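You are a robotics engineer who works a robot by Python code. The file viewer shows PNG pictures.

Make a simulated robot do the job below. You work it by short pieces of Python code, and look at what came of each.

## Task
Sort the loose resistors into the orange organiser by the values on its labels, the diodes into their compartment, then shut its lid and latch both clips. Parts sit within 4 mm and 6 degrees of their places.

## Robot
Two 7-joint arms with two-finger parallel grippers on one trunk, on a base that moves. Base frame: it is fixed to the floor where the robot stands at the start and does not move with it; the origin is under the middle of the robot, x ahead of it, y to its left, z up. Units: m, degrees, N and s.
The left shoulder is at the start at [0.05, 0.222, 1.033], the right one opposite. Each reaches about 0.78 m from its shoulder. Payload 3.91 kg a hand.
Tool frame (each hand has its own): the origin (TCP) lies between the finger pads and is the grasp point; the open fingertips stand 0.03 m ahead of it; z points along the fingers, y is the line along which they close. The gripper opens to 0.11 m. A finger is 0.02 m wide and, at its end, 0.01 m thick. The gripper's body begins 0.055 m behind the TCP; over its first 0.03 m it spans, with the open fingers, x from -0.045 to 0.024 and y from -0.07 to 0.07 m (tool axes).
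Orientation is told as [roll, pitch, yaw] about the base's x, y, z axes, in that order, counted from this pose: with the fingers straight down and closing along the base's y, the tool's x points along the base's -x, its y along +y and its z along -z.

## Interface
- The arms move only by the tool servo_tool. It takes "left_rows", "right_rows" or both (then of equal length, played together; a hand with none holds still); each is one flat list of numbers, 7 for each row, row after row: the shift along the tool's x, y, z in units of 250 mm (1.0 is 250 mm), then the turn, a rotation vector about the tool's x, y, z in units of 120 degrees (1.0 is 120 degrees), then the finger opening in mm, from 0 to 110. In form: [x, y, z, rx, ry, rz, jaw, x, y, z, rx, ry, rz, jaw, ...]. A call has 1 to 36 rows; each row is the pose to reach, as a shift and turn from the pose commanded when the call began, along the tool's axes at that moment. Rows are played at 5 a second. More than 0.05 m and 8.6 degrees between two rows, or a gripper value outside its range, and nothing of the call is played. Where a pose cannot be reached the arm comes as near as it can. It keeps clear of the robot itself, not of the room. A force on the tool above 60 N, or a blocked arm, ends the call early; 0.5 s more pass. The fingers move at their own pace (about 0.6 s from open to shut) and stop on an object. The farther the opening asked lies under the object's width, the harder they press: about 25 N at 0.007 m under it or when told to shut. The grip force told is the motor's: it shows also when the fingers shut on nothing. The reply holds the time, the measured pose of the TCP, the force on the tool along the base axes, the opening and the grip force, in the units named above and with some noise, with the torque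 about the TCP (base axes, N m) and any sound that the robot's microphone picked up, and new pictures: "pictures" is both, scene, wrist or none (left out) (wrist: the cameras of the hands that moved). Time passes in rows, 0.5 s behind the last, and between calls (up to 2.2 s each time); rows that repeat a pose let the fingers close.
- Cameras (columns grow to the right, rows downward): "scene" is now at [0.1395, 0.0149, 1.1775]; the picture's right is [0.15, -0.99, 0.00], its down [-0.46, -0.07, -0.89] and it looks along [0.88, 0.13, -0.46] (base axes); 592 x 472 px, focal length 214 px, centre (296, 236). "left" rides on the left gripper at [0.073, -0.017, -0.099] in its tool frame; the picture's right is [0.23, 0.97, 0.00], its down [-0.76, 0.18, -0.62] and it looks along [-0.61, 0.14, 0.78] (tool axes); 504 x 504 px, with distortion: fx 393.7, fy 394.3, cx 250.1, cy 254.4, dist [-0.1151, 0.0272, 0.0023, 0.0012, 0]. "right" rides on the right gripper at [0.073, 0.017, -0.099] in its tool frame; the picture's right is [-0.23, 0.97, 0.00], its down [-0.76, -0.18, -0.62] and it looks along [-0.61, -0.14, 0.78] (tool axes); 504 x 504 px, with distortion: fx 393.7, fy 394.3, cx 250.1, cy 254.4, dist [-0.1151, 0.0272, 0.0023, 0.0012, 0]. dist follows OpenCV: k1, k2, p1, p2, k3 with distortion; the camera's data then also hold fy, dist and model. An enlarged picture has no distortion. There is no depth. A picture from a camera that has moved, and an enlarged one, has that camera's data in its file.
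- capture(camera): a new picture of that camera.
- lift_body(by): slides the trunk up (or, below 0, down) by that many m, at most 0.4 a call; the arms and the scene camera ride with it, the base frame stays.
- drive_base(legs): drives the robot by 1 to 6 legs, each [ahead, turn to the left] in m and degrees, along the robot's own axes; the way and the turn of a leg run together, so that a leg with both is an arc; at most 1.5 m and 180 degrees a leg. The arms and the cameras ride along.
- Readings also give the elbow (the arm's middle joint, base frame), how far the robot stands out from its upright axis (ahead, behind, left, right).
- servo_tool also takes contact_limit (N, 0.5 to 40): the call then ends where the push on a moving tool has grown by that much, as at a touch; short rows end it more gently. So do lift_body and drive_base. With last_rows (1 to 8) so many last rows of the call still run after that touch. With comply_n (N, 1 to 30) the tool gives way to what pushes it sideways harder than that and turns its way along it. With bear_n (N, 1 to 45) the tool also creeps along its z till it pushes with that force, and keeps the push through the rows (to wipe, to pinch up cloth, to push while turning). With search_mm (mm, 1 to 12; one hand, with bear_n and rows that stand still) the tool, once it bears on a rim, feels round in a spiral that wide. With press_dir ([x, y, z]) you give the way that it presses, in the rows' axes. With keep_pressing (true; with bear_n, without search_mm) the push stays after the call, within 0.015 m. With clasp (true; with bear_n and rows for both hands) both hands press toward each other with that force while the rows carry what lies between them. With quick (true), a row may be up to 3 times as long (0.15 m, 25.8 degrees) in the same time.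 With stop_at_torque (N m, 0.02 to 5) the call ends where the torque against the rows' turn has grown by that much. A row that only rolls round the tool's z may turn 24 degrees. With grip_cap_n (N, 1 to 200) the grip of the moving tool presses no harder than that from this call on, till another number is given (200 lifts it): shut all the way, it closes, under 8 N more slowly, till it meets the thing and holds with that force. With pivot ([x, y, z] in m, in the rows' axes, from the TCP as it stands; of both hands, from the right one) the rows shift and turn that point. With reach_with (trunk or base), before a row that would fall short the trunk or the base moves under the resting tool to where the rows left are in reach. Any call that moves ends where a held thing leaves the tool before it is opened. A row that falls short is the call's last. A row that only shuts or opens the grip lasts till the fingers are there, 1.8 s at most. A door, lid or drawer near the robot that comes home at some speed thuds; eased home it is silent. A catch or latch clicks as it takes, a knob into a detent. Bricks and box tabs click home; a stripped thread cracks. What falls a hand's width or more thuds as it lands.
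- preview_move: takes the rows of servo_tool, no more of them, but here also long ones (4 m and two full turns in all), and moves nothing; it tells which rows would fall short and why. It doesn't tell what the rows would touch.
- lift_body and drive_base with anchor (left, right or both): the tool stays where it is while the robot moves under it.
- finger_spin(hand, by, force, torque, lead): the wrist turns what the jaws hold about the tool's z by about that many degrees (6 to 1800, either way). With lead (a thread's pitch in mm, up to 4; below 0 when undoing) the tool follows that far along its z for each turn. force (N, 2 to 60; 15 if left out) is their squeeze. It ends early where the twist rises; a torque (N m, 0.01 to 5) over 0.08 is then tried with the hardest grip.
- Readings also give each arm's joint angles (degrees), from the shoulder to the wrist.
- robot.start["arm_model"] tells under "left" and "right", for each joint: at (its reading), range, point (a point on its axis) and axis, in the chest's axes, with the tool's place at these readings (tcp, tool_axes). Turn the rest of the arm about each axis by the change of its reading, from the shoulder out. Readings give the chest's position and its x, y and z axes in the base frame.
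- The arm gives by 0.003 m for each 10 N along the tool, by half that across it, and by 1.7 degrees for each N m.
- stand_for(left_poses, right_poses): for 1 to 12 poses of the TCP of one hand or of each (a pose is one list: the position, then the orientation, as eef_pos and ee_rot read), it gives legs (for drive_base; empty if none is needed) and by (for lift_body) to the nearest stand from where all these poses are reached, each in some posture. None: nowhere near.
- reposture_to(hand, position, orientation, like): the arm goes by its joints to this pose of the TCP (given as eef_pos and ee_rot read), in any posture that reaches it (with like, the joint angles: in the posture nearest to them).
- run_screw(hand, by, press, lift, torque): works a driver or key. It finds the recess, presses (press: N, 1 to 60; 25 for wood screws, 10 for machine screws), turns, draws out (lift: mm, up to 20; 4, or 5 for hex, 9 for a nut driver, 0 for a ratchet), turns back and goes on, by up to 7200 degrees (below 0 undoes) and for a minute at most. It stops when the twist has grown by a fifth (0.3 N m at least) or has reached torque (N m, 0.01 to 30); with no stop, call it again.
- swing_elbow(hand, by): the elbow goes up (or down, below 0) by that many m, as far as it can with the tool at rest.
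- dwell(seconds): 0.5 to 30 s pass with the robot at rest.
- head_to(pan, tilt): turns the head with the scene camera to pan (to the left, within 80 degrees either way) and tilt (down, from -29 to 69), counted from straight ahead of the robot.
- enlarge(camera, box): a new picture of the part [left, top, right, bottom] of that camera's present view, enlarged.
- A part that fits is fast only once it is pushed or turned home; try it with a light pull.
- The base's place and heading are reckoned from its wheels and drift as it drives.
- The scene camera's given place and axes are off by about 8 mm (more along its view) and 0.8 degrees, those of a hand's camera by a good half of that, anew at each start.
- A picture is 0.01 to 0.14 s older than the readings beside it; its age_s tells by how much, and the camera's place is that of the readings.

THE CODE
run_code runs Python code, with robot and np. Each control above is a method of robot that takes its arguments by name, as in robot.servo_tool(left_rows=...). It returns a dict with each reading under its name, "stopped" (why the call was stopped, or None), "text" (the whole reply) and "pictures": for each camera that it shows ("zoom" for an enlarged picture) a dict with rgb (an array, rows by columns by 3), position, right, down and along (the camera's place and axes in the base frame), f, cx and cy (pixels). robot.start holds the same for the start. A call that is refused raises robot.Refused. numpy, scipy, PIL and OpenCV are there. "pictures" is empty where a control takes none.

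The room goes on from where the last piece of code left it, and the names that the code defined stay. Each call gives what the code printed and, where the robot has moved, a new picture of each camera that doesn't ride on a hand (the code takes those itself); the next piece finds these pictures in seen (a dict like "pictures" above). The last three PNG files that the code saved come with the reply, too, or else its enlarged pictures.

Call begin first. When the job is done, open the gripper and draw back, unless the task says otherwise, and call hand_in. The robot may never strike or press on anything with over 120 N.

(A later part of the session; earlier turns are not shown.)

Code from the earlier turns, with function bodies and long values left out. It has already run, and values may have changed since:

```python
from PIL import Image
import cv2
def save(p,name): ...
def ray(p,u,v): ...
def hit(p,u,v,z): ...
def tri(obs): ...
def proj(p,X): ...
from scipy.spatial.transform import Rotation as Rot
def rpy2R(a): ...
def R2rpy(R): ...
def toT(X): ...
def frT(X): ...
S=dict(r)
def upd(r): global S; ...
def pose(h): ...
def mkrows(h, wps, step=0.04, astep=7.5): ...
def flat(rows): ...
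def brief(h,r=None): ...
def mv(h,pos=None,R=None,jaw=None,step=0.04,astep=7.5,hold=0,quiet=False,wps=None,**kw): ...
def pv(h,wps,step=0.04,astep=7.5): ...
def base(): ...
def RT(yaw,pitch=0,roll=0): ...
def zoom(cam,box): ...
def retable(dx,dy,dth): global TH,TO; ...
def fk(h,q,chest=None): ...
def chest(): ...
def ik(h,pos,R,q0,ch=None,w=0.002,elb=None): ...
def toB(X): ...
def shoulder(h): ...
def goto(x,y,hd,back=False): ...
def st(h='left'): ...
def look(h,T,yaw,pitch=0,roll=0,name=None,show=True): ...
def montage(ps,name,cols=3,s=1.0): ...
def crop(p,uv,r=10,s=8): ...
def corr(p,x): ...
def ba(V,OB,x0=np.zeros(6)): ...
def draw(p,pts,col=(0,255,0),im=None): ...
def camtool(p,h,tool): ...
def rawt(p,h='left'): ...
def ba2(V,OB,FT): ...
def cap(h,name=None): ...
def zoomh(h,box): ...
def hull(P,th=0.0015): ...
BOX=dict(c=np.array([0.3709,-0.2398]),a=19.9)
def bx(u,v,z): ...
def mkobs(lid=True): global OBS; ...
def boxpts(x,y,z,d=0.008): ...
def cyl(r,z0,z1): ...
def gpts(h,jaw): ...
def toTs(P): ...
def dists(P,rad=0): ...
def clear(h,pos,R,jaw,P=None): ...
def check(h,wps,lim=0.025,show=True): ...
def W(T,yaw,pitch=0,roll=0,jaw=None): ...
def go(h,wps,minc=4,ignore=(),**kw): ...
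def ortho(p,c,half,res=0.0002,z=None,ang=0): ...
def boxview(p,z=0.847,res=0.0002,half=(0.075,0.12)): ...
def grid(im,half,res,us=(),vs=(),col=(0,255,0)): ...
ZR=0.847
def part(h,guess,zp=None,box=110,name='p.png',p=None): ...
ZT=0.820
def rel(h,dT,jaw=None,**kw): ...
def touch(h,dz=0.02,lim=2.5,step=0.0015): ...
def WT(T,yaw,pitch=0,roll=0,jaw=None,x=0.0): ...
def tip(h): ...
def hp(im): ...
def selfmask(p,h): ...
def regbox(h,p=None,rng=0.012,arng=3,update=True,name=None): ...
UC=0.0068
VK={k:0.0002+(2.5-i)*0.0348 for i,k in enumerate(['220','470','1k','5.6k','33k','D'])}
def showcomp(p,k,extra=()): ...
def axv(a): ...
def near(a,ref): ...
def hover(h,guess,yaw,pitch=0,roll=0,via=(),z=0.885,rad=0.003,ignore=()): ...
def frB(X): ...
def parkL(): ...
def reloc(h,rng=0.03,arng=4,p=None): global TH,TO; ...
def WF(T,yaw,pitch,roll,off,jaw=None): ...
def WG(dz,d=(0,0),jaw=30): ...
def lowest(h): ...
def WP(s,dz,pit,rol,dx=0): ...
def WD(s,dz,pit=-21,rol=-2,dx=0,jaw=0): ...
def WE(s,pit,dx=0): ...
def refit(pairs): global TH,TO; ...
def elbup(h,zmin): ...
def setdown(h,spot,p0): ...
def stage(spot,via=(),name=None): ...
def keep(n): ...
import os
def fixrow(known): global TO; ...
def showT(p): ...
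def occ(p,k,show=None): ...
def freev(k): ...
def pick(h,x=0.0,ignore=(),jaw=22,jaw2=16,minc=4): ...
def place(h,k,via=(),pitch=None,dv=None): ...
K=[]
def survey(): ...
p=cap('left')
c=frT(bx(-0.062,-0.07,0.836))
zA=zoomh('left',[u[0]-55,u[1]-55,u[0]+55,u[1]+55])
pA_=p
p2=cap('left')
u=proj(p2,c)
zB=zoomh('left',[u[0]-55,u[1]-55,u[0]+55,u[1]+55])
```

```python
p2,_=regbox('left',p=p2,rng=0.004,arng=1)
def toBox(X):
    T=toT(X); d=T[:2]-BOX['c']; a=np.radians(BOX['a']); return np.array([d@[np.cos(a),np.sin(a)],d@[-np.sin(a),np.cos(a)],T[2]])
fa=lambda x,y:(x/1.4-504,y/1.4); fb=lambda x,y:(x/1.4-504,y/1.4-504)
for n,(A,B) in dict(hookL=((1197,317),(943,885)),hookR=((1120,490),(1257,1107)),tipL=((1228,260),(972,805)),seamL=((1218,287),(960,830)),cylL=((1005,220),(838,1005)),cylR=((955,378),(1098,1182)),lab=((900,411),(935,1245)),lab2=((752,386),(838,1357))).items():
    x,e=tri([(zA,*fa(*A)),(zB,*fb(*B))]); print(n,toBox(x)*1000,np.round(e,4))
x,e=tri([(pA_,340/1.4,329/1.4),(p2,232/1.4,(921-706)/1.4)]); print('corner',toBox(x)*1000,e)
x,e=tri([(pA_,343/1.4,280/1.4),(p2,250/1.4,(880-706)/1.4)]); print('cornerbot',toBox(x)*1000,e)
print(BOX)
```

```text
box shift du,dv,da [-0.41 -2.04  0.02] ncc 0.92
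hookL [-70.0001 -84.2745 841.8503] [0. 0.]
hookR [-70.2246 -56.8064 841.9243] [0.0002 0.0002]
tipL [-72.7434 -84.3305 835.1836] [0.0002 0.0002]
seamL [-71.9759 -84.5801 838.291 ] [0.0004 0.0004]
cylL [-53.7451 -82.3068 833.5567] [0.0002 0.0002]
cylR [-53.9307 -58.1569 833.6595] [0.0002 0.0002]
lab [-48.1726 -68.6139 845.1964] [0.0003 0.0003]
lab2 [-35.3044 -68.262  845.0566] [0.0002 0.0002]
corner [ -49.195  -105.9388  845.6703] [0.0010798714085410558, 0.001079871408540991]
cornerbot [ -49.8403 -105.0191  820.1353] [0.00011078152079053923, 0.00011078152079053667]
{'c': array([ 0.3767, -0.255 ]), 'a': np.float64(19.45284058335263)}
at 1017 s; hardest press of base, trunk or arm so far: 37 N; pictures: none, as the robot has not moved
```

```python
go('left',[WT(bx(-0.02,-0.05,0.93),BOX['a']+10,0,jaw=90),WT(bx(0.03,0.0,0.975),BOX['a'],0)],hold=2,quiet=True); st()
pa,_=regbox('left',rng=0.004,arng=1); c=frT(bx(0.10,0,0.945)); u=proj(pa,c); zA=zoomh('left',[u[0]-70,u[1]-70,u[0]+70,u[1]+70])
go('left',[WT(bx(0.075,-0.045,0.975),BOX['a']+65,0)],hold=2,quiet=True); st()
pb=cap('left'); u=proj(pb,c); zB=zoomh('left',[u[0]-70,u[1]-70,u[0]+70,u[1]+70])
montage([pa,zA,pb,zB],'m.png',cols=2,s=1.4)
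```

```text
clear mm {} ikerr 0.0 q [ 49. 135. -89. 110. -70.  55. -55.]
  q [49.4, 134.7, -89.2, 109.8, -70.0, 54.4, -55.0] sh [0.1901 0.0522 1.2294] el [ 0.4526 -0.0101  1.3567] wr [ 0.407  -0.245   1.1951]
box shift du,dv,da [ 0.44 -0.03  0.01] ncc 0.94
clear mm {'fing-lid': 22} ikerr 0.0 q [ 42. 131. -91.  95. -57.  52.  -7.]
  q [42.0, 131.0, -91.2, 95.5, -56.6, 51.7, -6.6] sh [0.19   0.0521 1.2296] el [ 0.4411 -0.0376  1.3633] wr [ 0.4621 -0.2703  1.1936]
at 1022 s; hardest press of base, trunk or arm so far: 37 N; pictures: scene, m.png
```

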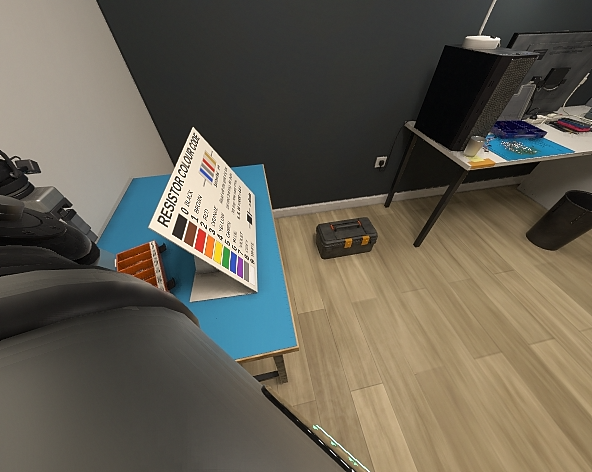

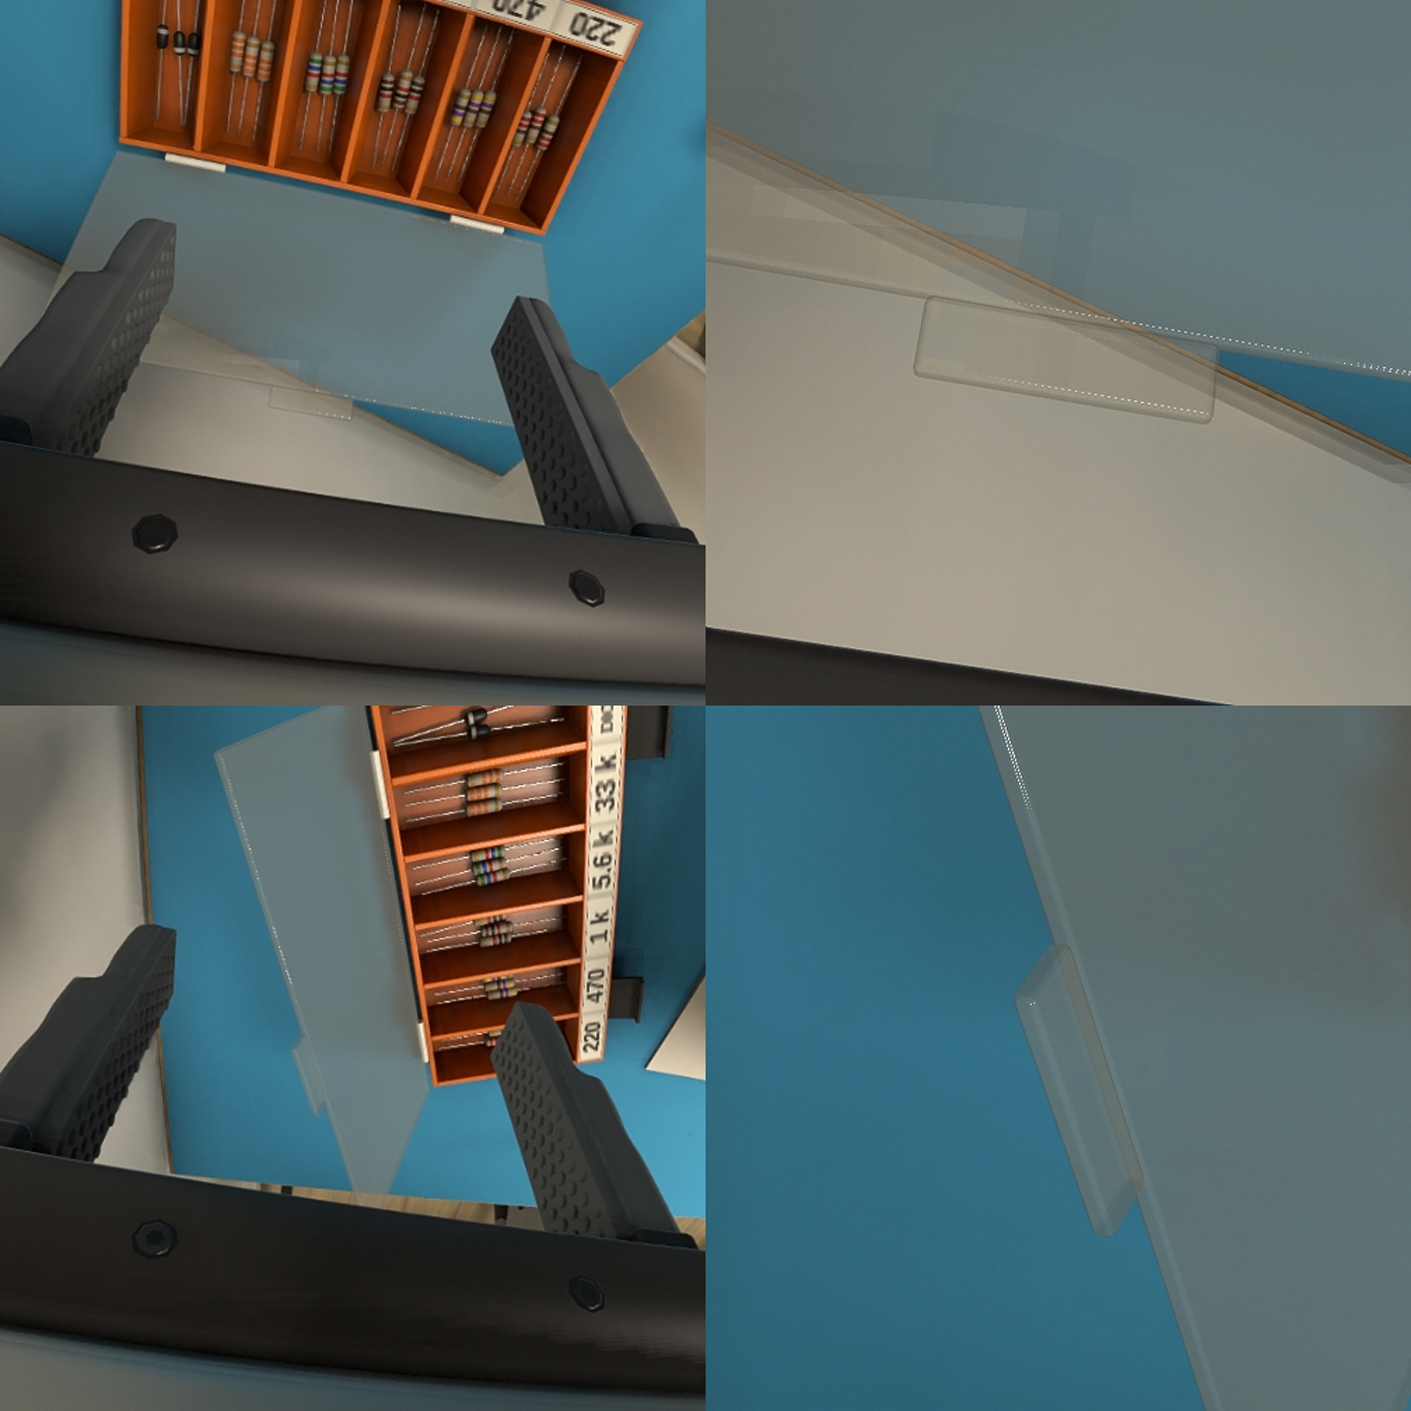

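```python
F={}
for n,(A,B) in dict(tabTL=((916,373),(1024,999)),tabTR=((1212,420),(1105,1233)),tabBL=((927,297),(1063,946)),tabBR=((1219,349),(1140,1185))).items():
    x,e=tri([(zA,*fa(*A)),(zB,*fb(*B))]); F[n]=toBox(x); print(n,F[n]*1000,np.round(e,4))
for n,(A,B) in dict(h1=((166,159),(375,751)),h2=((226,168),(385,818)),h3=((451,220),(421,1023)),h4=((503,230),(426,1062))).items():
    x,e=tri([(pa,A[0]/1.4,A[1]/1.4),(pb,B[0]/1.4,B[1]/1.4-504)]); F[n]=toBox(x); print(n,F[n]*1000,np.round(e,4))
```

```text
tabTL [ 98.6005 -15.0323 954.3151] [0.0003 0.0003]
tabTR [ 98.7767  16.6671 953.7183] [0.0003 0.0003]
tabBL [ 95.1909 -15.1209 946.5264] [0.0006 0.0006]
tabBR [ 95.171   16.7274 946.7685] [0.0006 0.0006]
h1 [ 54.6269 -82.8685 849.2883] [0.0002 0.0002]
h2 [ 54.8386 -54.6216 846.223 ] [0.0008 0.0008]
h3 [ 54.2751  56.7495 849.74  ] [0.0003 0.0003]
h4 [ 54.4178  85.424  847.923 ] [0.0011 0.0011]
at 1022 s; hardest press of base, trunk or arm so far: 37 N; pictures: none, as the robot has not moved
```

```python
HG=np.array([0.0545,0.848]); RG=0.1127; GP=[-0.006,0,0.026]
def WL(th,jaw=None,dz=0,r=None,pitch=0):
    r=RG if r is None else r; t=np.radians(th)
    return WF(bx(HG[0]-r*np.cos(t),0.0008,HG[1]+r*np.sin(t)+dz),BOX['a'],pitch,0,GP,jaw=jaw)
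OBS_keep=dict(OBS); mkobs(lid=False)
check('left',[WL(112.6,44,0.03)]+[WL(t) for t in (112.6,90,70,50,30,15,0)],lim=0.04)
mkobs()
go('left',[WL(112.6,46,0.03)],hold=1,quiet=True)
go('left',[WL(112.6,46,0.008)],step=0.008,hold=2,quiet=True,ignore=('fing-lid','fing-tab')); st()
z=zoomh('left',[150,100,350,300]); im=draw(z,[frT(bx(*F[n])) for n in('tabTL','tabTR','tabBL','tabBR')]); save({'rgb':cv2.resize(im,None,fx=2,fy=2,interpolation=cv2.INTER_CUBIC)},'m.png')
```

```text
clear mm {'cam-card': -1, 'fing-box': 2, 'fing-clips': 3, 'body-wall': 38} ikerr 0.0 q [ 44. 108. -94. 105. -88.  41. -29.]
clear mm {'fing-tab': 20, 'fing-lid': 22} ikerr 0.0 q [ 54. 139. -96. 105. -68.  56. -67.]
clear mm {'fing-tab': 7, 'fing-lid': 9} ikerr 0.0 q [ 56. 138. -99. 104. -70.  54. -66.]
  q [55.7, 137.5, -99.2, 103.9, -69.2, 53.7, -66.8] sh [0.189  0.0504 1.2281] el [0.4621 0.012  1.3417] wr [ 0.4639 -0.2248  1.1765]
at 1025 s; hardest press of base, trunk or arm so far: 37 N; pictures: scene, m.png
```

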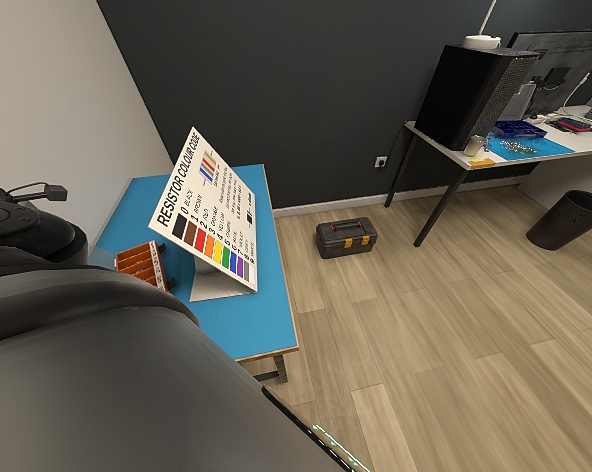

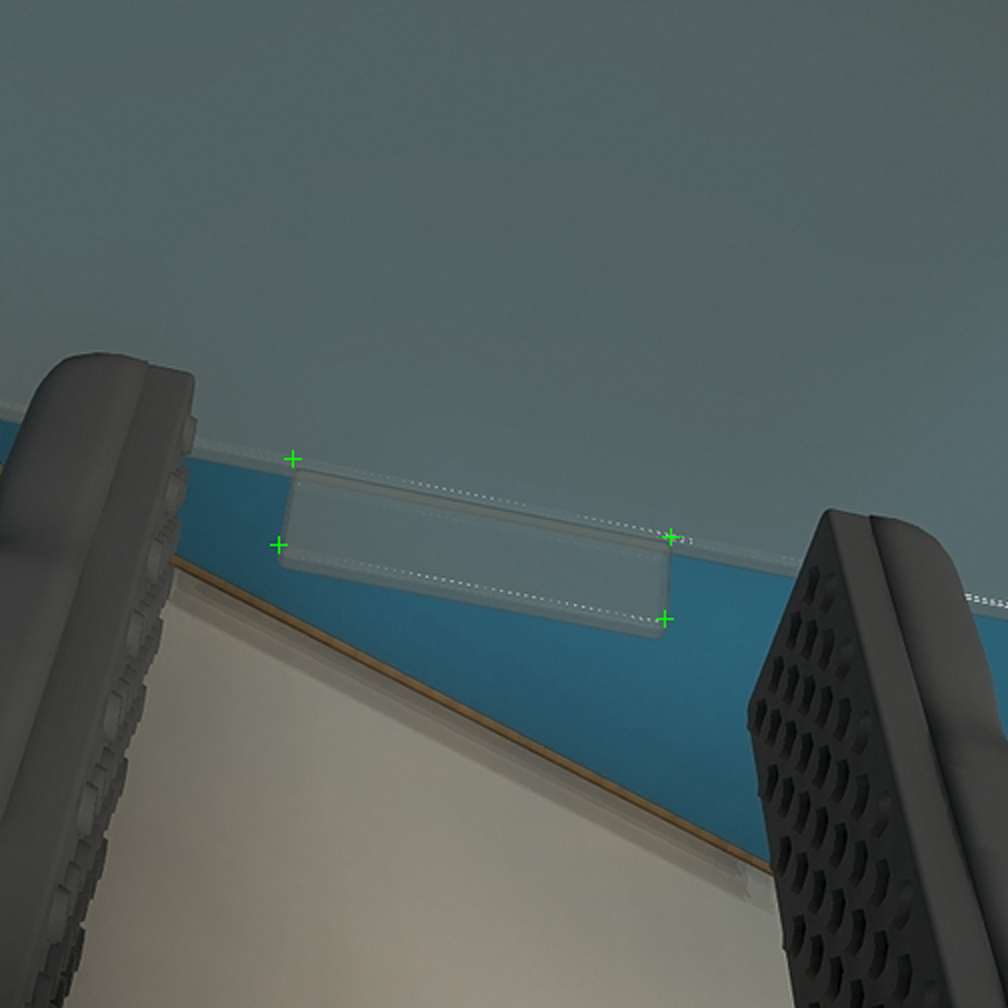

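```python
w=WL(112.6,46,0.0005); r=mv('left',w[0],w[1],step=0.003,contact_limit=2.5,hold=1)
mv('left',jaw=0,hold=6,grip_cap_n=6)
z1=zoomh('left',[150,100,350,300]); assert 0.027<S['left_finger_gap']<0.035
mkobs(lid=False)
pit=lambda t:8*np.clip((60-t)/50,0,1)
check('left',[WL(t,pitch=pit(t)) for t in (90,70,50,30,15,0)],lim=0.03)
r=mv('left',wps=[WL(t,pitch=pit(t)) for t in np.linspace(110,50,21)],contact_limit=6,hold=1)
p=cap('left'); z2=zoomh('left',[150,100,350,300]); montage([z1,p,z2],'m.png')
```

```text
left T [ 0.4619 -0.2249  0.9762] rot [-0.1, -0.2, 42.1] F [0.2, 0.0, -0.5] gap 0.0458 gf 0.1 elb [0.4618 0.007  1.3413] stop None
left T [ 0.4621 -0.2247  0.9762] rot [0.0, -0.2, 42.1] F [0.7, -0.3, 1.0] gap 0.032 gf 7.6 elb [0.4618 0.007  1.3413] stop None
clear mm {'fing-clips': 2, 'fing-box': 2, 'cam-card': 17} ikerr 0.0 q [  51.  112. -102.  105.  -78.   33.  -41.]
left T [ 0.3623 -0.2591  0.968 ] rot [0.2, 1.4, 42.1] F [-0.7, 0.0, 0.2] gap 0.0321 gf 7.6 elb [ 0.4506 -0.048   1.3352] stop stopped in row 21 (left hand): the force on the tool changed by as much as was asked; the commanded pose now lies on the row's line, as far along as the tool got
at 1034 s; hardest press of base, trunk or arm so far: 37 N; pictures: scene, m.png
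```

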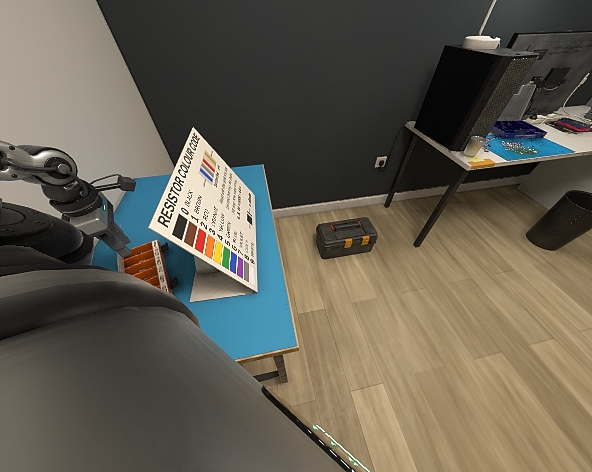

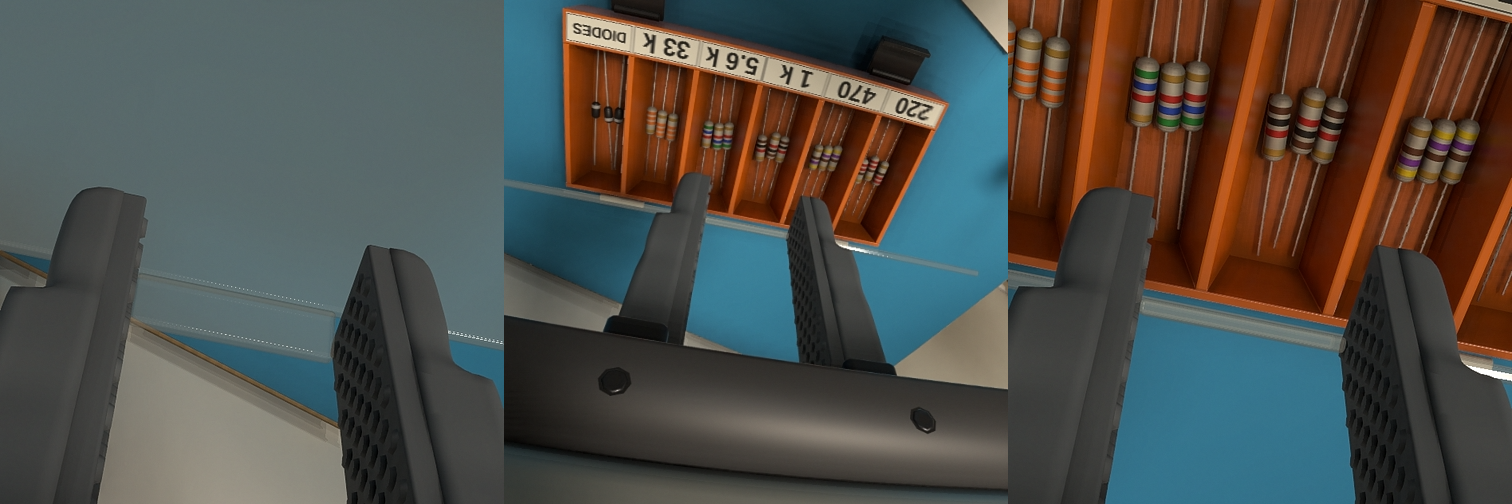

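```python
p,_=regbox('left',p=p,rng=0.006,arng=2)
t,R=pose('left'); g=toBox(t+R@np.array(GP)); th=np.degrees(np.arctan2(g[2]-HG[1],HG[0]-g[0])); rr=np.hypot(g[2]-HG[1],HG[0]-g[0]); print(g,th,rr)
RG=rr+0.0008
r=mv('left',wps=[WL(t,pitch=pit(t)) for t in np.linspace(th,20,14)],contact_limit=6,hold=1)
p=cap('left'); z2=zoomh('left',[150,100,350,300]); montage([p,z2],'m.png',cols=2)
```

```text
box shift du,dv,da [-5.22  0.29 -0.21] ncc 0.96
[-0.0047  0.0008  0.9419] 57.75015813368263 0.11098270707438294
left T [ 0.3216 -0.2747  0.9114] rot [0.0, 6.1, 42.2] F [-0.9, -1.0, 0.5] gap 0.0321 gf 7.1 elb [ 0.44   -0.0885  1.3048] stop None
at 1038 s; hardest press of base, trunk or arm so far: 37 N; pictures: scene, m.png
```

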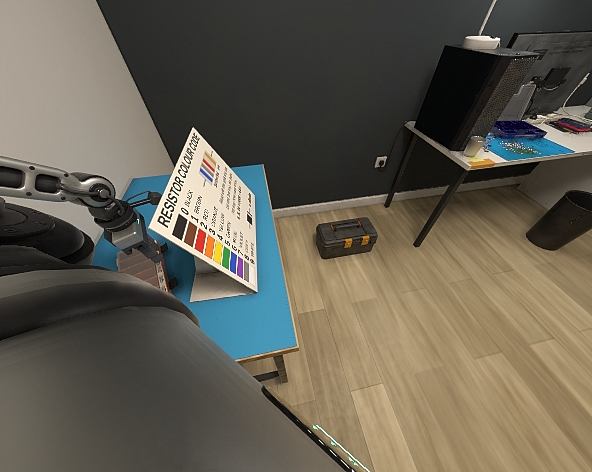

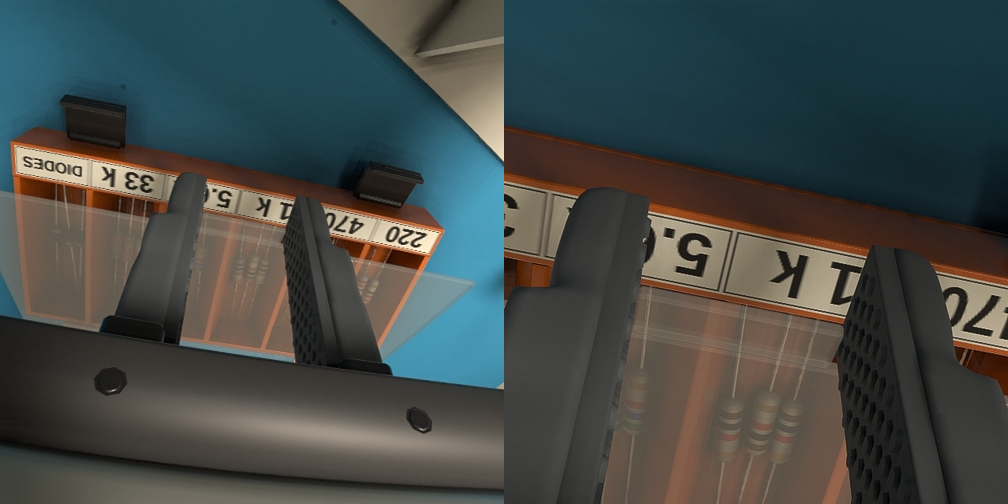

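```python
p,x=regbox('left',p=p,rng=0.008,arng=2,update=False)
if True:
    BOX['c']=bx(x[0]/1e3,x[1]/1e3,0)[:2]; BOX['a']+=x[2]; mkobs(lid=False)
t,R=pose('left'); g=toBox(t+R@np.array(GP)); th=np.degrees(np.arctan2(g[2]-HG[1],HG[0]-g[0])); RG=np.hypot(g[2]-HG[1],HG[0]-g[0]); print(g,th,RG)
check('left',[WL(t,pitch=8) for t in (10,0)],lim=0.03)
r=mv('left',wps=[WL(t,pitch=8) for t in np.linspace(th-1.5,-2,18)],contact_limit=3.5); print(r['text'].split('\n')[-3:])
t,R=pose('left'); print(toBox(t+R@np.array(GP)))
p=cap('left'); z2=zoomh('left',[150,100,350,300]); montage([p,z2],'m.png',cols=2)
```

```text
box shift du,dv,da [ 0.29 -0.97  0.15] ncc 0.9
[-0.0507  0.0005  0.8849] 19.329934905189273 0.11150694405919467
clear mm {'fing-box': 1, 'fing-clips': 2, 'cam-card': 14} ikerr 0.0 q [  49.  111. -100.  104.  -78.   33.  -41.]
left T [ 0.3169 -0.2753  0.873 ] rot [0.0, 8.0, 42.2] F [-0.4, -0.2, 0.2] gap 0.032 gf 7.4 elb [ 0.4352 -0.1108  1.2857] stop stopped in row 18 (left hand): the force on the tool changed by as much as was asked; the commanded pose now lies on the row's line, as far along as the tool got
['hardest press of base, trunk or arm so far: 37 N', 'stops so far: 4', "stopped in row 18 (left hand): the force on the tool changed by as much as was asked; the commanded pose now lies on the row's line, as far along as the tool got"]
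[-0.0563  0.0014  0.8464]
at 1042 s; hardest press of base, trunk or arm so far: 37 N; pictures: scene, m.png
```

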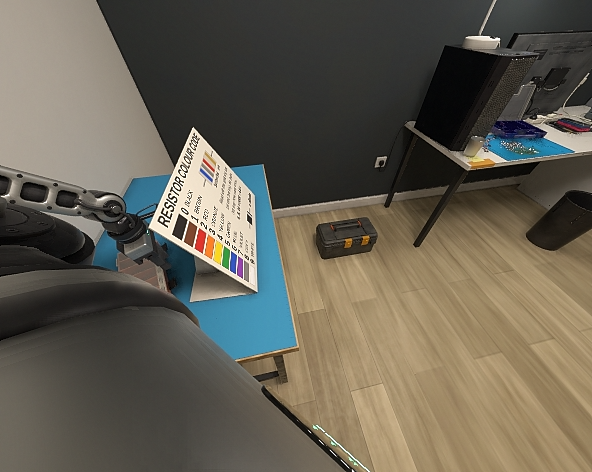

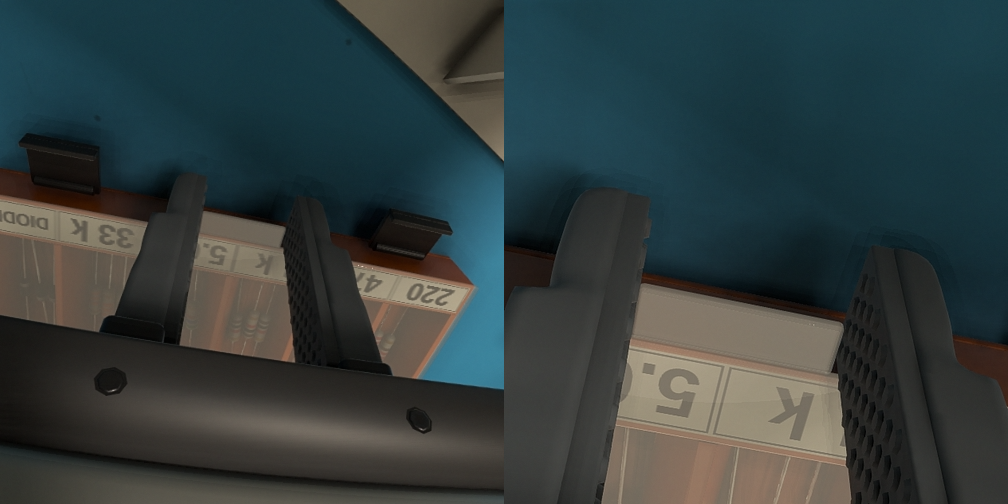

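```python
mv('left',jaw=42,hold=3,quiet=True)
d=bx(-0.003,0,0)-bx(0,0,0); rel('left',[d[0],d[1],0.002],quiet=True); rel('left',[0,0,0.03],step=0.008,quiet=True)
def mkobs(lid=False):
    global OBS
    OBS=dict(card=hull([[.070,-.143,ZT],[.048,-.568,ZT],[.208,-.150,1.097],[.188,-.575,1.097],[.242,-.152,ZT],[.219,-.571,ZT]]),
      box=hull([bx(u,v,z) for u in(-.052,.057) for v in(-.107,.107) for z in(ZT,.850)],0.0002),
      tab=hull([bx(u,v,z) for u in(-.052,-.061) for v in(-.016,.017) for z in(.846,.850)],0.0002),
      bat=hull([[.2684+.009*np.cos(t),-.0828+.009*np.sin(t),z] for t in np.arange(8)*np.pi/4 for z in(ZT,.887)]))
mkobs()
go('left',[WT(bx(-0.02,0,0.92),BOX['a'],0,jaw=100)],hold=2,quiet=True)
p,_=regbox('left',rng=0.006,arng=2); print(BOX); save({'rgb':cv2.resize(p['rgb'],None,fx=2,fy=2,interpolation=cv2.INTER_CUBIC)},'m.png')
```

```text
clear mm {'cam-card': 23} ikerr 0.0 q [ 46. 123. -89. 110. -78.  48. -41.]
box shift du,dv,da [ 2.52 -0.24 -0.24] ncc 0.84
{'c': array([ 0.3751, -0.2566]), 'a': np.float64(19.166281275898136)}
at 1046 s; hardest press of base, trunk or arm so far: 37 N; pictures: scene, m.png
```

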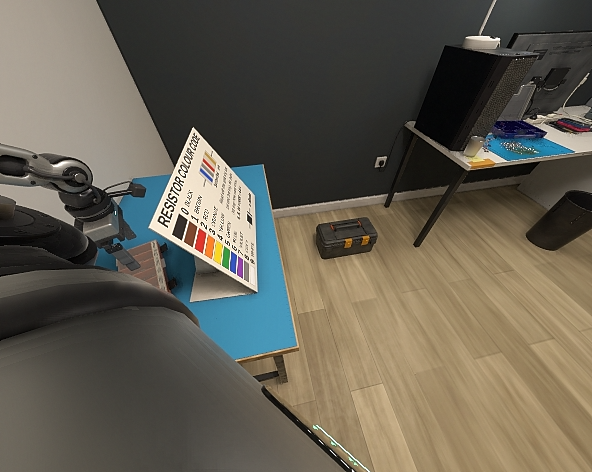

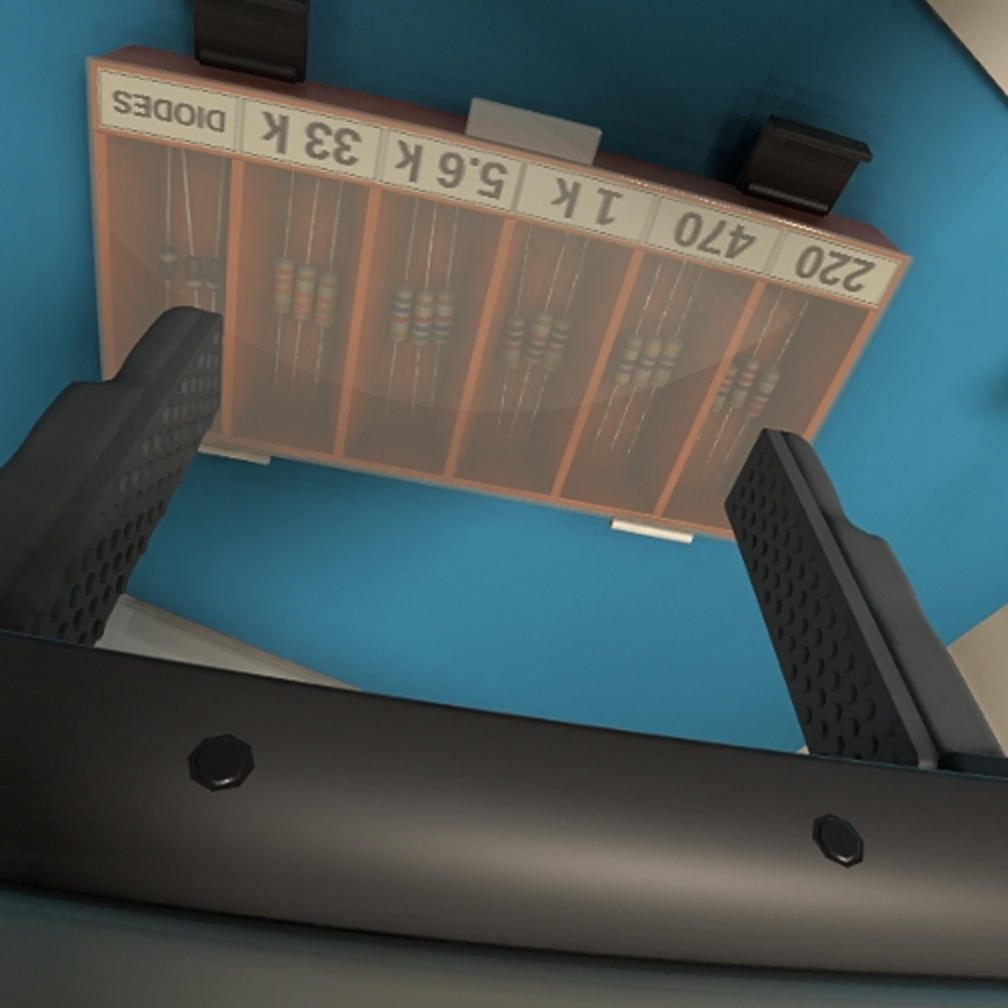

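```python
import inspect
st('left')
print(BOX)
```

```text
  q [45.1, 123.0, -89.2, 110.7, -77.9, 47.2, -40.8] sh [0.1893 0.0525 1.2302] el [ 0.4429 -0.0662  1.333 ] wr [ 0.3538 -0.2617  1.14  ]
{'c': array([ 0.3751, -0.2566]), 'a': np.float64(19.166281275898136)}
at 1046 s; hardest press of base, trunk or arm so far: 37 N; pictures: none, as the robot has not moved
```

```python
p=cap('left','a.png')
r=robot.capture(camera='scene'); save(r['pictures']['scene'],'b.png')
for nm,P in dict(far=bx(-0.062,-0.07,0.838),near=bx(-0.062,0.07,0.838)).items():
    print(nm,P,proj(p,frT(P)))
brief('left')
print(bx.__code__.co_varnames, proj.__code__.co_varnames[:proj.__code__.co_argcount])
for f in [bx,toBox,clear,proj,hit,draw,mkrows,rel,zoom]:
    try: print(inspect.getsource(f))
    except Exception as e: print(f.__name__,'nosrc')
```

```text
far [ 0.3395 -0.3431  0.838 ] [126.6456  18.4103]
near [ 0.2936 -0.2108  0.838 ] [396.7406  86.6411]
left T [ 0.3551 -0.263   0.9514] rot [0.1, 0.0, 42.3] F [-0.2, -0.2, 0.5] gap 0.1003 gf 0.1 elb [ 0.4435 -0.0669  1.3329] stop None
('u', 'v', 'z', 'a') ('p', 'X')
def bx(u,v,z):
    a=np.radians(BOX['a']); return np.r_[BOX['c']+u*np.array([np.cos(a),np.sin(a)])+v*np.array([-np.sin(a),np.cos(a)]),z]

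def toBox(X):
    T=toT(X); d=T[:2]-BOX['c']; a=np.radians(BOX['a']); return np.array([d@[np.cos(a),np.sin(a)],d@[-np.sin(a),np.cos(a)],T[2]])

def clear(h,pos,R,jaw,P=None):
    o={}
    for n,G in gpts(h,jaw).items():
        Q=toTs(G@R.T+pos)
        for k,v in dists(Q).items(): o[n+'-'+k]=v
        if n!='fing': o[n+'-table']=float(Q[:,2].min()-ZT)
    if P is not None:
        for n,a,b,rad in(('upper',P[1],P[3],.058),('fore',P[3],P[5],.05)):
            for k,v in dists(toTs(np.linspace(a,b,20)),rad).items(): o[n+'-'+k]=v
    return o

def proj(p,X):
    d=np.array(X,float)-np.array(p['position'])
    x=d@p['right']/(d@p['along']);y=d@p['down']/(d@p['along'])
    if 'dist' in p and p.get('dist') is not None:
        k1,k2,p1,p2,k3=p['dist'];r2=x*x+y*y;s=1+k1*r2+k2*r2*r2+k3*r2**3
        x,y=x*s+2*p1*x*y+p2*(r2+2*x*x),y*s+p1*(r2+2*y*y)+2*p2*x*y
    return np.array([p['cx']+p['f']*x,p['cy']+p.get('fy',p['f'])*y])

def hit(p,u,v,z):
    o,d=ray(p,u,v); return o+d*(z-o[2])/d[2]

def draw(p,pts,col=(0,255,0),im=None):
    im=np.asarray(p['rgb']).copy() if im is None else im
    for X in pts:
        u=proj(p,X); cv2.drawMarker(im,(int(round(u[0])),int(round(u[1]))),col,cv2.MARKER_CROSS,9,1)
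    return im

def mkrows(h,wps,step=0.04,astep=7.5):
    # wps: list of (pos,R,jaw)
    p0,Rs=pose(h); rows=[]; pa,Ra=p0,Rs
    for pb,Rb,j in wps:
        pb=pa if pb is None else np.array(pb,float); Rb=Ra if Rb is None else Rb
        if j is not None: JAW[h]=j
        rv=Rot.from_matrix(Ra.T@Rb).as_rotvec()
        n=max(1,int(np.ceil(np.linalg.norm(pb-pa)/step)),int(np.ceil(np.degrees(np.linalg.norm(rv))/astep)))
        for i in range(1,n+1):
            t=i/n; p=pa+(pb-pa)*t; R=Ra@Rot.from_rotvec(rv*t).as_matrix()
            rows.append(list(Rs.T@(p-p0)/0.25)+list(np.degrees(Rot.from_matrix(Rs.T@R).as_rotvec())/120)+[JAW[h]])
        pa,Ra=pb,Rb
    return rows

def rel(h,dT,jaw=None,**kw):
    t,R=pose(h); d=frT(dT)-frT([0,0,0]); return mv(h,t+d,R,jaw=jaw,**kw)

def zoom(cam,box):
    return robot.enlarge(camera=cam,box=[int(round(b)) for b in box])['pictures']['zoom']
at 1046 s; hardest press of base, trunk or arm so far: 37 N; pictures: a.png, b.png
```

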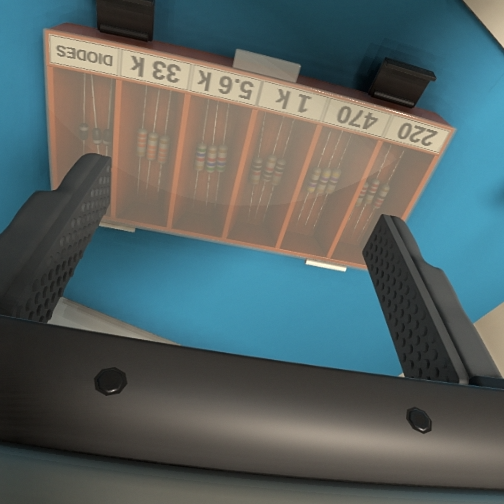

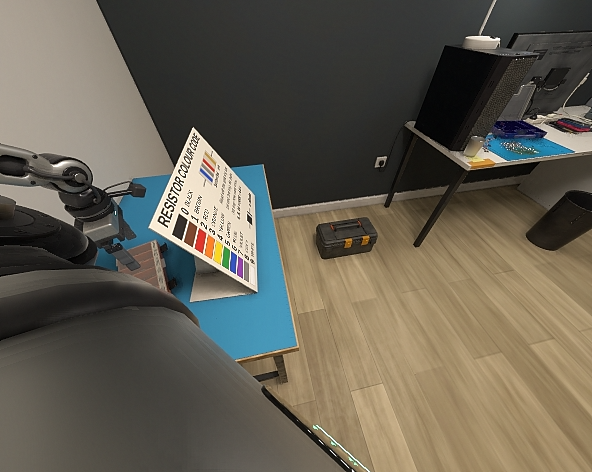

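```python
z=zoomh('left',[340,30,460,150]); save(z,'a.png')
z2=zoomh('left',[70,0,190,120]); save(z2,'b.png')
print(robot.start['text'][:3000])
```

```text
time: 0.0
left_eef_pos: [0.379, 0.137, 1.1216]
left_ee_rot: [0.0, -0.2, 0.0]
left_force: [-0.8, 0.6, -0.3]
left_torque: [0.0, 0.02, -0.02]
left_finger_gap: 0.1099
left_gripper_force: 0.0
left_joint angles: [123.8, 32.9, -80.8, 90.7, -58.7, 115.2, -112.6]
left_elbow: [0.2643, 0.3683, 1.179]
right_eef_pos: [0.3094, -0.1424, 1.1137]
right_ee_rot: [0.0, -0.1, 0.0]
right_force: [0.2, 0.7, -0.2]
right_torque: [-0.01, -0.01, 0.02]
right_finger_gap: 0.11
right_gripper_force: 0.0
right_joint angles: [122.5, 38.4, -73.0, 106.3, -51.6, 115.2, -99.3]
right_elbow: [0.2538, -0.3909, 1.1696]
trunk travel left (down, up): [-0.275, 0.207]
robot x, y, heading: [-0.001, -0.0024, 0.2]
stands out: [0.424, 0.293, 0.433, 0.458]
chest position: [0.0002, -0.0007, 1.033]
chest axes: [[1.0, 0.0, 0.0], [0.0, 1.0, 0.0], [0.0, 0.0, 1.0]]
head pan, tilt: [8.5, 27.4]
at 1046 s; hardest press of base, trunk or arm so far: 37 N; pictures: a.png, b.png
```

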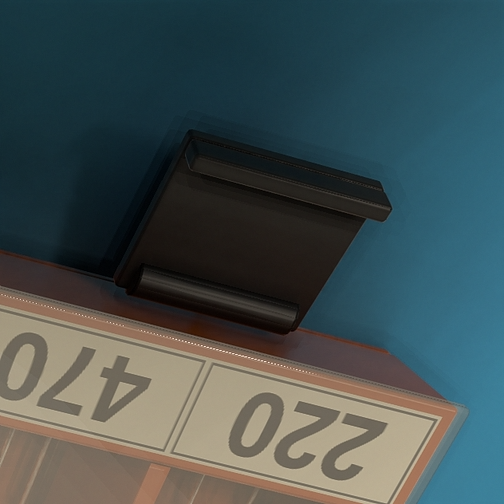

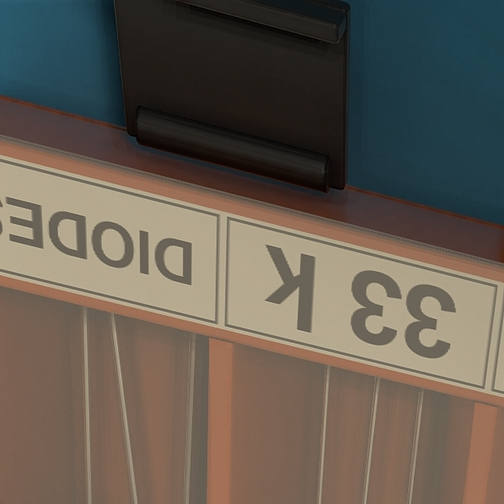

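```python
def bvec():
    o=frT(bx(0,0,0)); return frT(bx(1,0,0))-o, frT(bx(0,1,0))-o, np.array([0,0,1.])
def RA(th,pit=0):
    U,V,Z=bvec(); t=np.radians(th)
    x=-V; z=np.sin(t)*U-np.cos(t)*Z; y=np.cross(z,x)
    return np.c_[x,y,z]@Rot.from_euler('y',pit,degrees=True).as_matrix()
def WA(u,v,z,th,gap,pit=0):
    R=RA(th,pit); return (frT(bx(u,v,z))-R@np.array([0,gap/2000,0.03]),R,gap)
def AB():
    t,R=pose('left'); g=S['left_finger_gap']
    A=toBox(t+R@np.array([0,g/2,0.03])); B=toBox(t+R@np.array([0,-g/2,0.03]))
    print('A',np.round(A,4),'B',np.round(B,4)); return A,B
p,x=regbox('left',rng=0.005,arng=2)
print(BOX)
w=[WT(bx(-0.02,-0.04,0.93),BOX['a']+45,0,0,92),WA(-0.068,-0.07,0.91,0,92)]
check('left',w,0.06)
check('left',w+[WA(-0.078,-0.07,0.88,13.5,92),WA(-0.078,-0.07,0.83,13.5,92),WA(-0.058,-0.07,0.847,2,92),WA(-0.068,-0.07,0.9,2,92),WA(-0.078,0.07,0.88,13.5,92),WA(-0.078,0.07,0.83,13.5,92)],0.06)
```

```text
box shift du,dv,da [ 0.  0. -0.] ncc 0.84
{'c': array([ 0.3751, -0.2566]), 'a': np.float64(19.164705643547887)}
clear mm {'cam-card': 59, 'fing-box': 60} ikerr 0.0 q [ 37. 114. -82.  91. -66.  49.  36.]
clear mm {'fing-box': 0, 'wrist-card': 6, 'body-card': 8, 'fing-card': 10, 'fore-card': 10, 'fing-tab': 35, 'cam-card': 59} ikerr 0.0 q [  22.  108.  -79.  119. -105.   46.   87.]
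at 1046 s; hardest press of base, trunk or arm so far: 37 N; pictures: none, as the robot has not moved
```

```python
go('left',w,hold=1)
AB()
go('left',[WA(-0.080,-0.07,0.875,13.5,92)],hold=2)
AB()
p,x=regbox('left',rng=0.005,arng=2,update=False)
def clippts(v0,ang):
    # ang: rotation from the open position toward closed (deg)
    out=[]
    for (u,z) in[(-0.0727,0.8352),(-0.070,0.842),(-0.0538,0.8336)]:
        du,dz=u+0.0538,z-0.8336; a=np.radians(ang)
        uu=-0.0538+du*np.cos(a)+dz*np.sin(a); zz=0.8336-du*np.sin(a)+dz*np.cos(a)
        out+=[frT(bx(uu,v0+s*0.014,zz)) for s in(-1,1)]
    return out
im=draw(p,clippts(-0.07,0)+clippts(0.07,0)); Image.fromarray(im).save('a.png')
c=proj(p,frT(bx(-0.062,-0.07,0.84)))
z=zoomh('left',[c[0]-70,c[1]-70,c[0]+70,c[1]+70]); Image.fromarray(draw(z,clippts(-0.07,0))).save('b.png')
```

```text
clear mm {} ikerr 0.0 q [ 37. 114. -82.  91. -66.  49.  36.]
left T [ 0.3743 -0.3307  0.9365] rot [0.2, 0.0, 131.8] F [-0.2, 0.6, -0.7] gap 0.0923 gf 0.1 elb [ 0.4267 -0.1138  1.3079] stop None
A [-0.0714 -0.0697  0.9067] B [ 0.0209 -0.0698  0.9063]
clear mm {} ikerr 0.0 q [ 33. 104. -74.  90. -85.  61.  54.]
left T [ 0.3583 -0.3363  0.9173] rot [-13.8, 0.4, 131.7] F [0.2, -0.1, 0.3] gap 0.0923 gf 0.0 elb [ 0.4055 -0.1442  1.2834] stop None
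A [-0.0797 -0.0699  0.8772] B [ 0.0099 -0.0701  0.8992]
box shift du,dv,da [ 0.29  0.89 -0.07] ncc 0.85
at 1050 s; hardest press of base, trunk or arm so far: 37 N; pictures: scene, a.png, b.png
```

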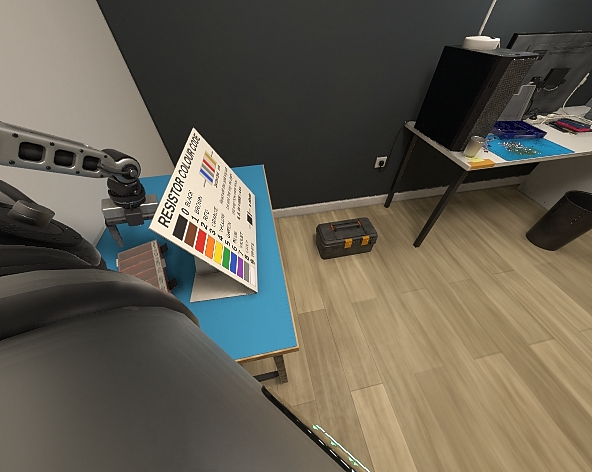

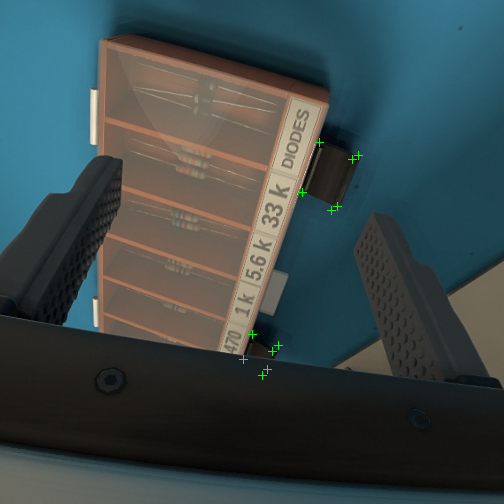

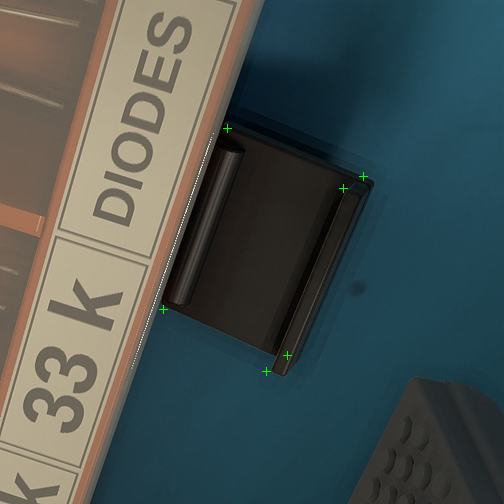

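```python
def shot(v0,name='a.png',half=90,ang=None):
    p=cap('left'); c=proj(p,frT(bx(-0.060,v0,0.842)))
    z=zoomh('left',[c[0]-half,c[1]-half,c[0]+half,c[1]+half])
    im=np.asarray(z['rgb']) if ang is None else draw(z,clippts(v0,ang))
    if name: Image.fromarray(im.astype(np.uint8)).save(name)
    return z
go('left',[WA(-0.080,-0.07,0.850,13.5,92)],step=0.01,hold=1)
AB()
r=mv('left',wps=[WA(-0.080,-0.07,0.831,13.5,92)],step=0.004,contact_limit=3,hold=1)
AB()
z=shot(-0.07,ang=0)
```

```text
clear mm {'fing-box': 21} ikerr 0.0 q [ 28. 101. -73.  87. -85.  58.  54.]
left T [ 0.359  -0.3377  0.8904] rot [-13.4, -0.3, 131.8] F [0.5, 0.1, -0.2] gap 0.0923 gf 0.1 elb [ 0.4037 -0.1574  1.2641] stop None
A [-0.0798 -0.0711  0.8505] B [ 0.01   -0.0713  0.8719]
left T [ 0.3575 -0.3352  0.8698] rot [-13.2, 0.1, 131.7] F [-0.6, 0.7, -1.0] gap 0.0923 gf 0.1 elb [ 0.3989 -0.1589  1.254 ] stop None
A [-0.0806 -0.0684  0.8301] B [ 0.0093 -0.0686  0.8511]
at 1052 s; hardest press of base, trunk or arm so far: 37 N; pictures: scene, a.png
```

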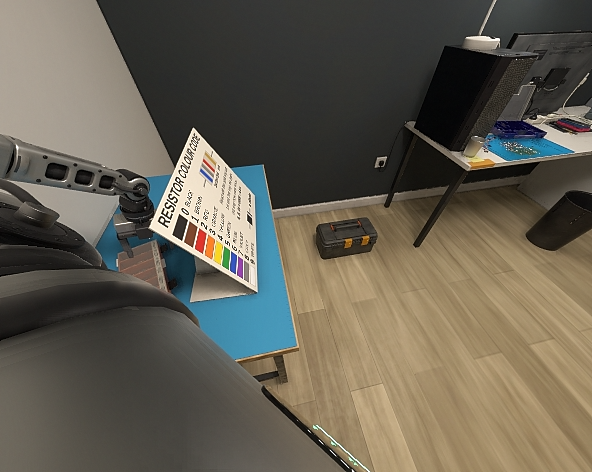

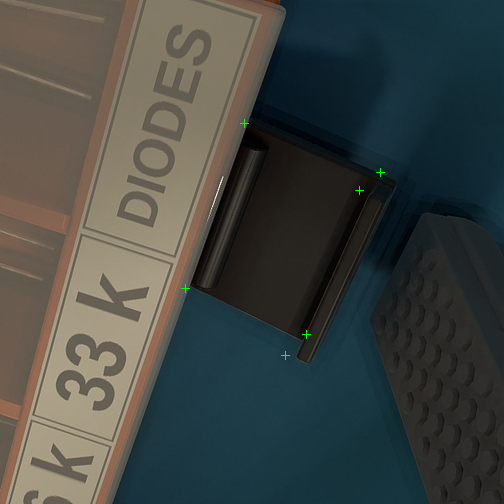

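```python
w=[WA(-0.0735,-0.07,0.8310,13.5,92),WA(-0.0705,-0.07,0.8325,13.5,92),WA(-0.0675,-0.07,0.8390,12,92)]
r=mv('left',wps=w,step=0.0015,contact_limit=4,hold=2)
AB()
z=shot(-0.07)
p,x=regbox('left',rng=0.005,arng=2,update=False)
```

```text
left T [ 0.3699 -0.3318  0.8783] rot [-12.4, -0.1, 132.0] F [0.4, 0.2, 1.4] gap 0.0923 gf 0.1 elb [ 0.4005 -0.154   1.2673] stop None
A [-0.0682 -0.0694  0.8391] B [ 0.0219 -0.0692  0.8589]
box shift du,dv,da [1.05 1.35 0.69] ncc 0.9
at 1055 s; hardest press of base, trunk or arm so far: 37 N; pictures: scene, a.png
```

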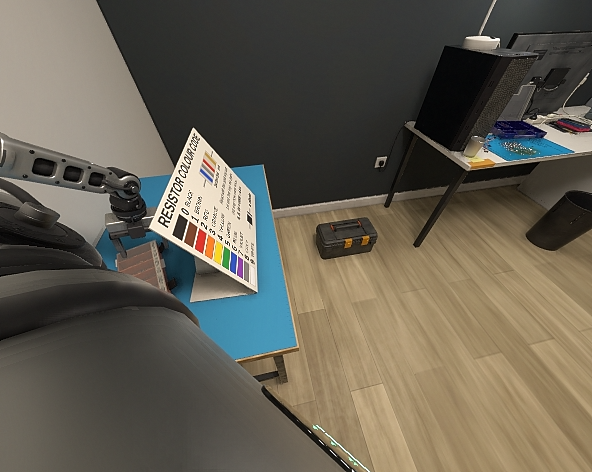

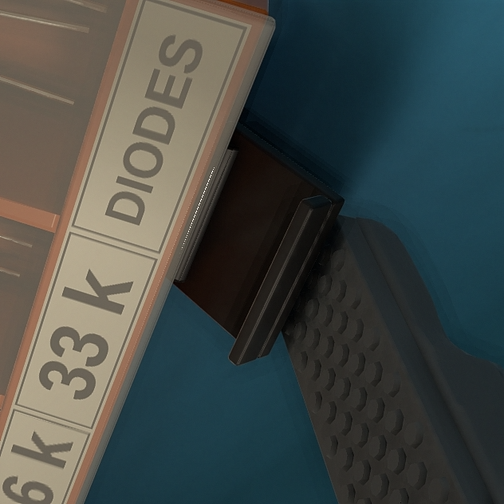

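```python
p,x=regbox('left',rng=0.005,arng=2,update=True)
AB()
w=[WA(-0.0655,-0.07,0.8425,9,92),WA(-0.0615,-0.07,0.8455,5,92)]
r=mv('left',wps=w,step=0.001,astep=1,contact_limit=4,hold=2)
AB()
z=shot(-0.07)
p,x=regbox('left',rng=0.005,arng=2,update=False)
```

```text
box shift du,dv,da [1.05 1.35 0.69] ncc 0.9
A [-0.0701 -0.0699  0.8391] B [ 0.02   -0.0708  0.8589]
left T [ 0.3826 -0.3265  0.8798] rot [-4.9, 0.1, 132.6] F [0.2, -0.7, 0.1] gap 0.0923 gf 0.1 elb [ 0.41   -0.1462  1.2853] stop None
A [-0.0612 -0.0698  0.846 ] B [ 0.0308 -0.0697  0.8539]
box shift du,dv,da [ 0.94 -0.02  0.07] ncc 0.87
at 1059 s; hardest press of base, trunk or arm so far: 37 N; pictures: scene, a.png
```

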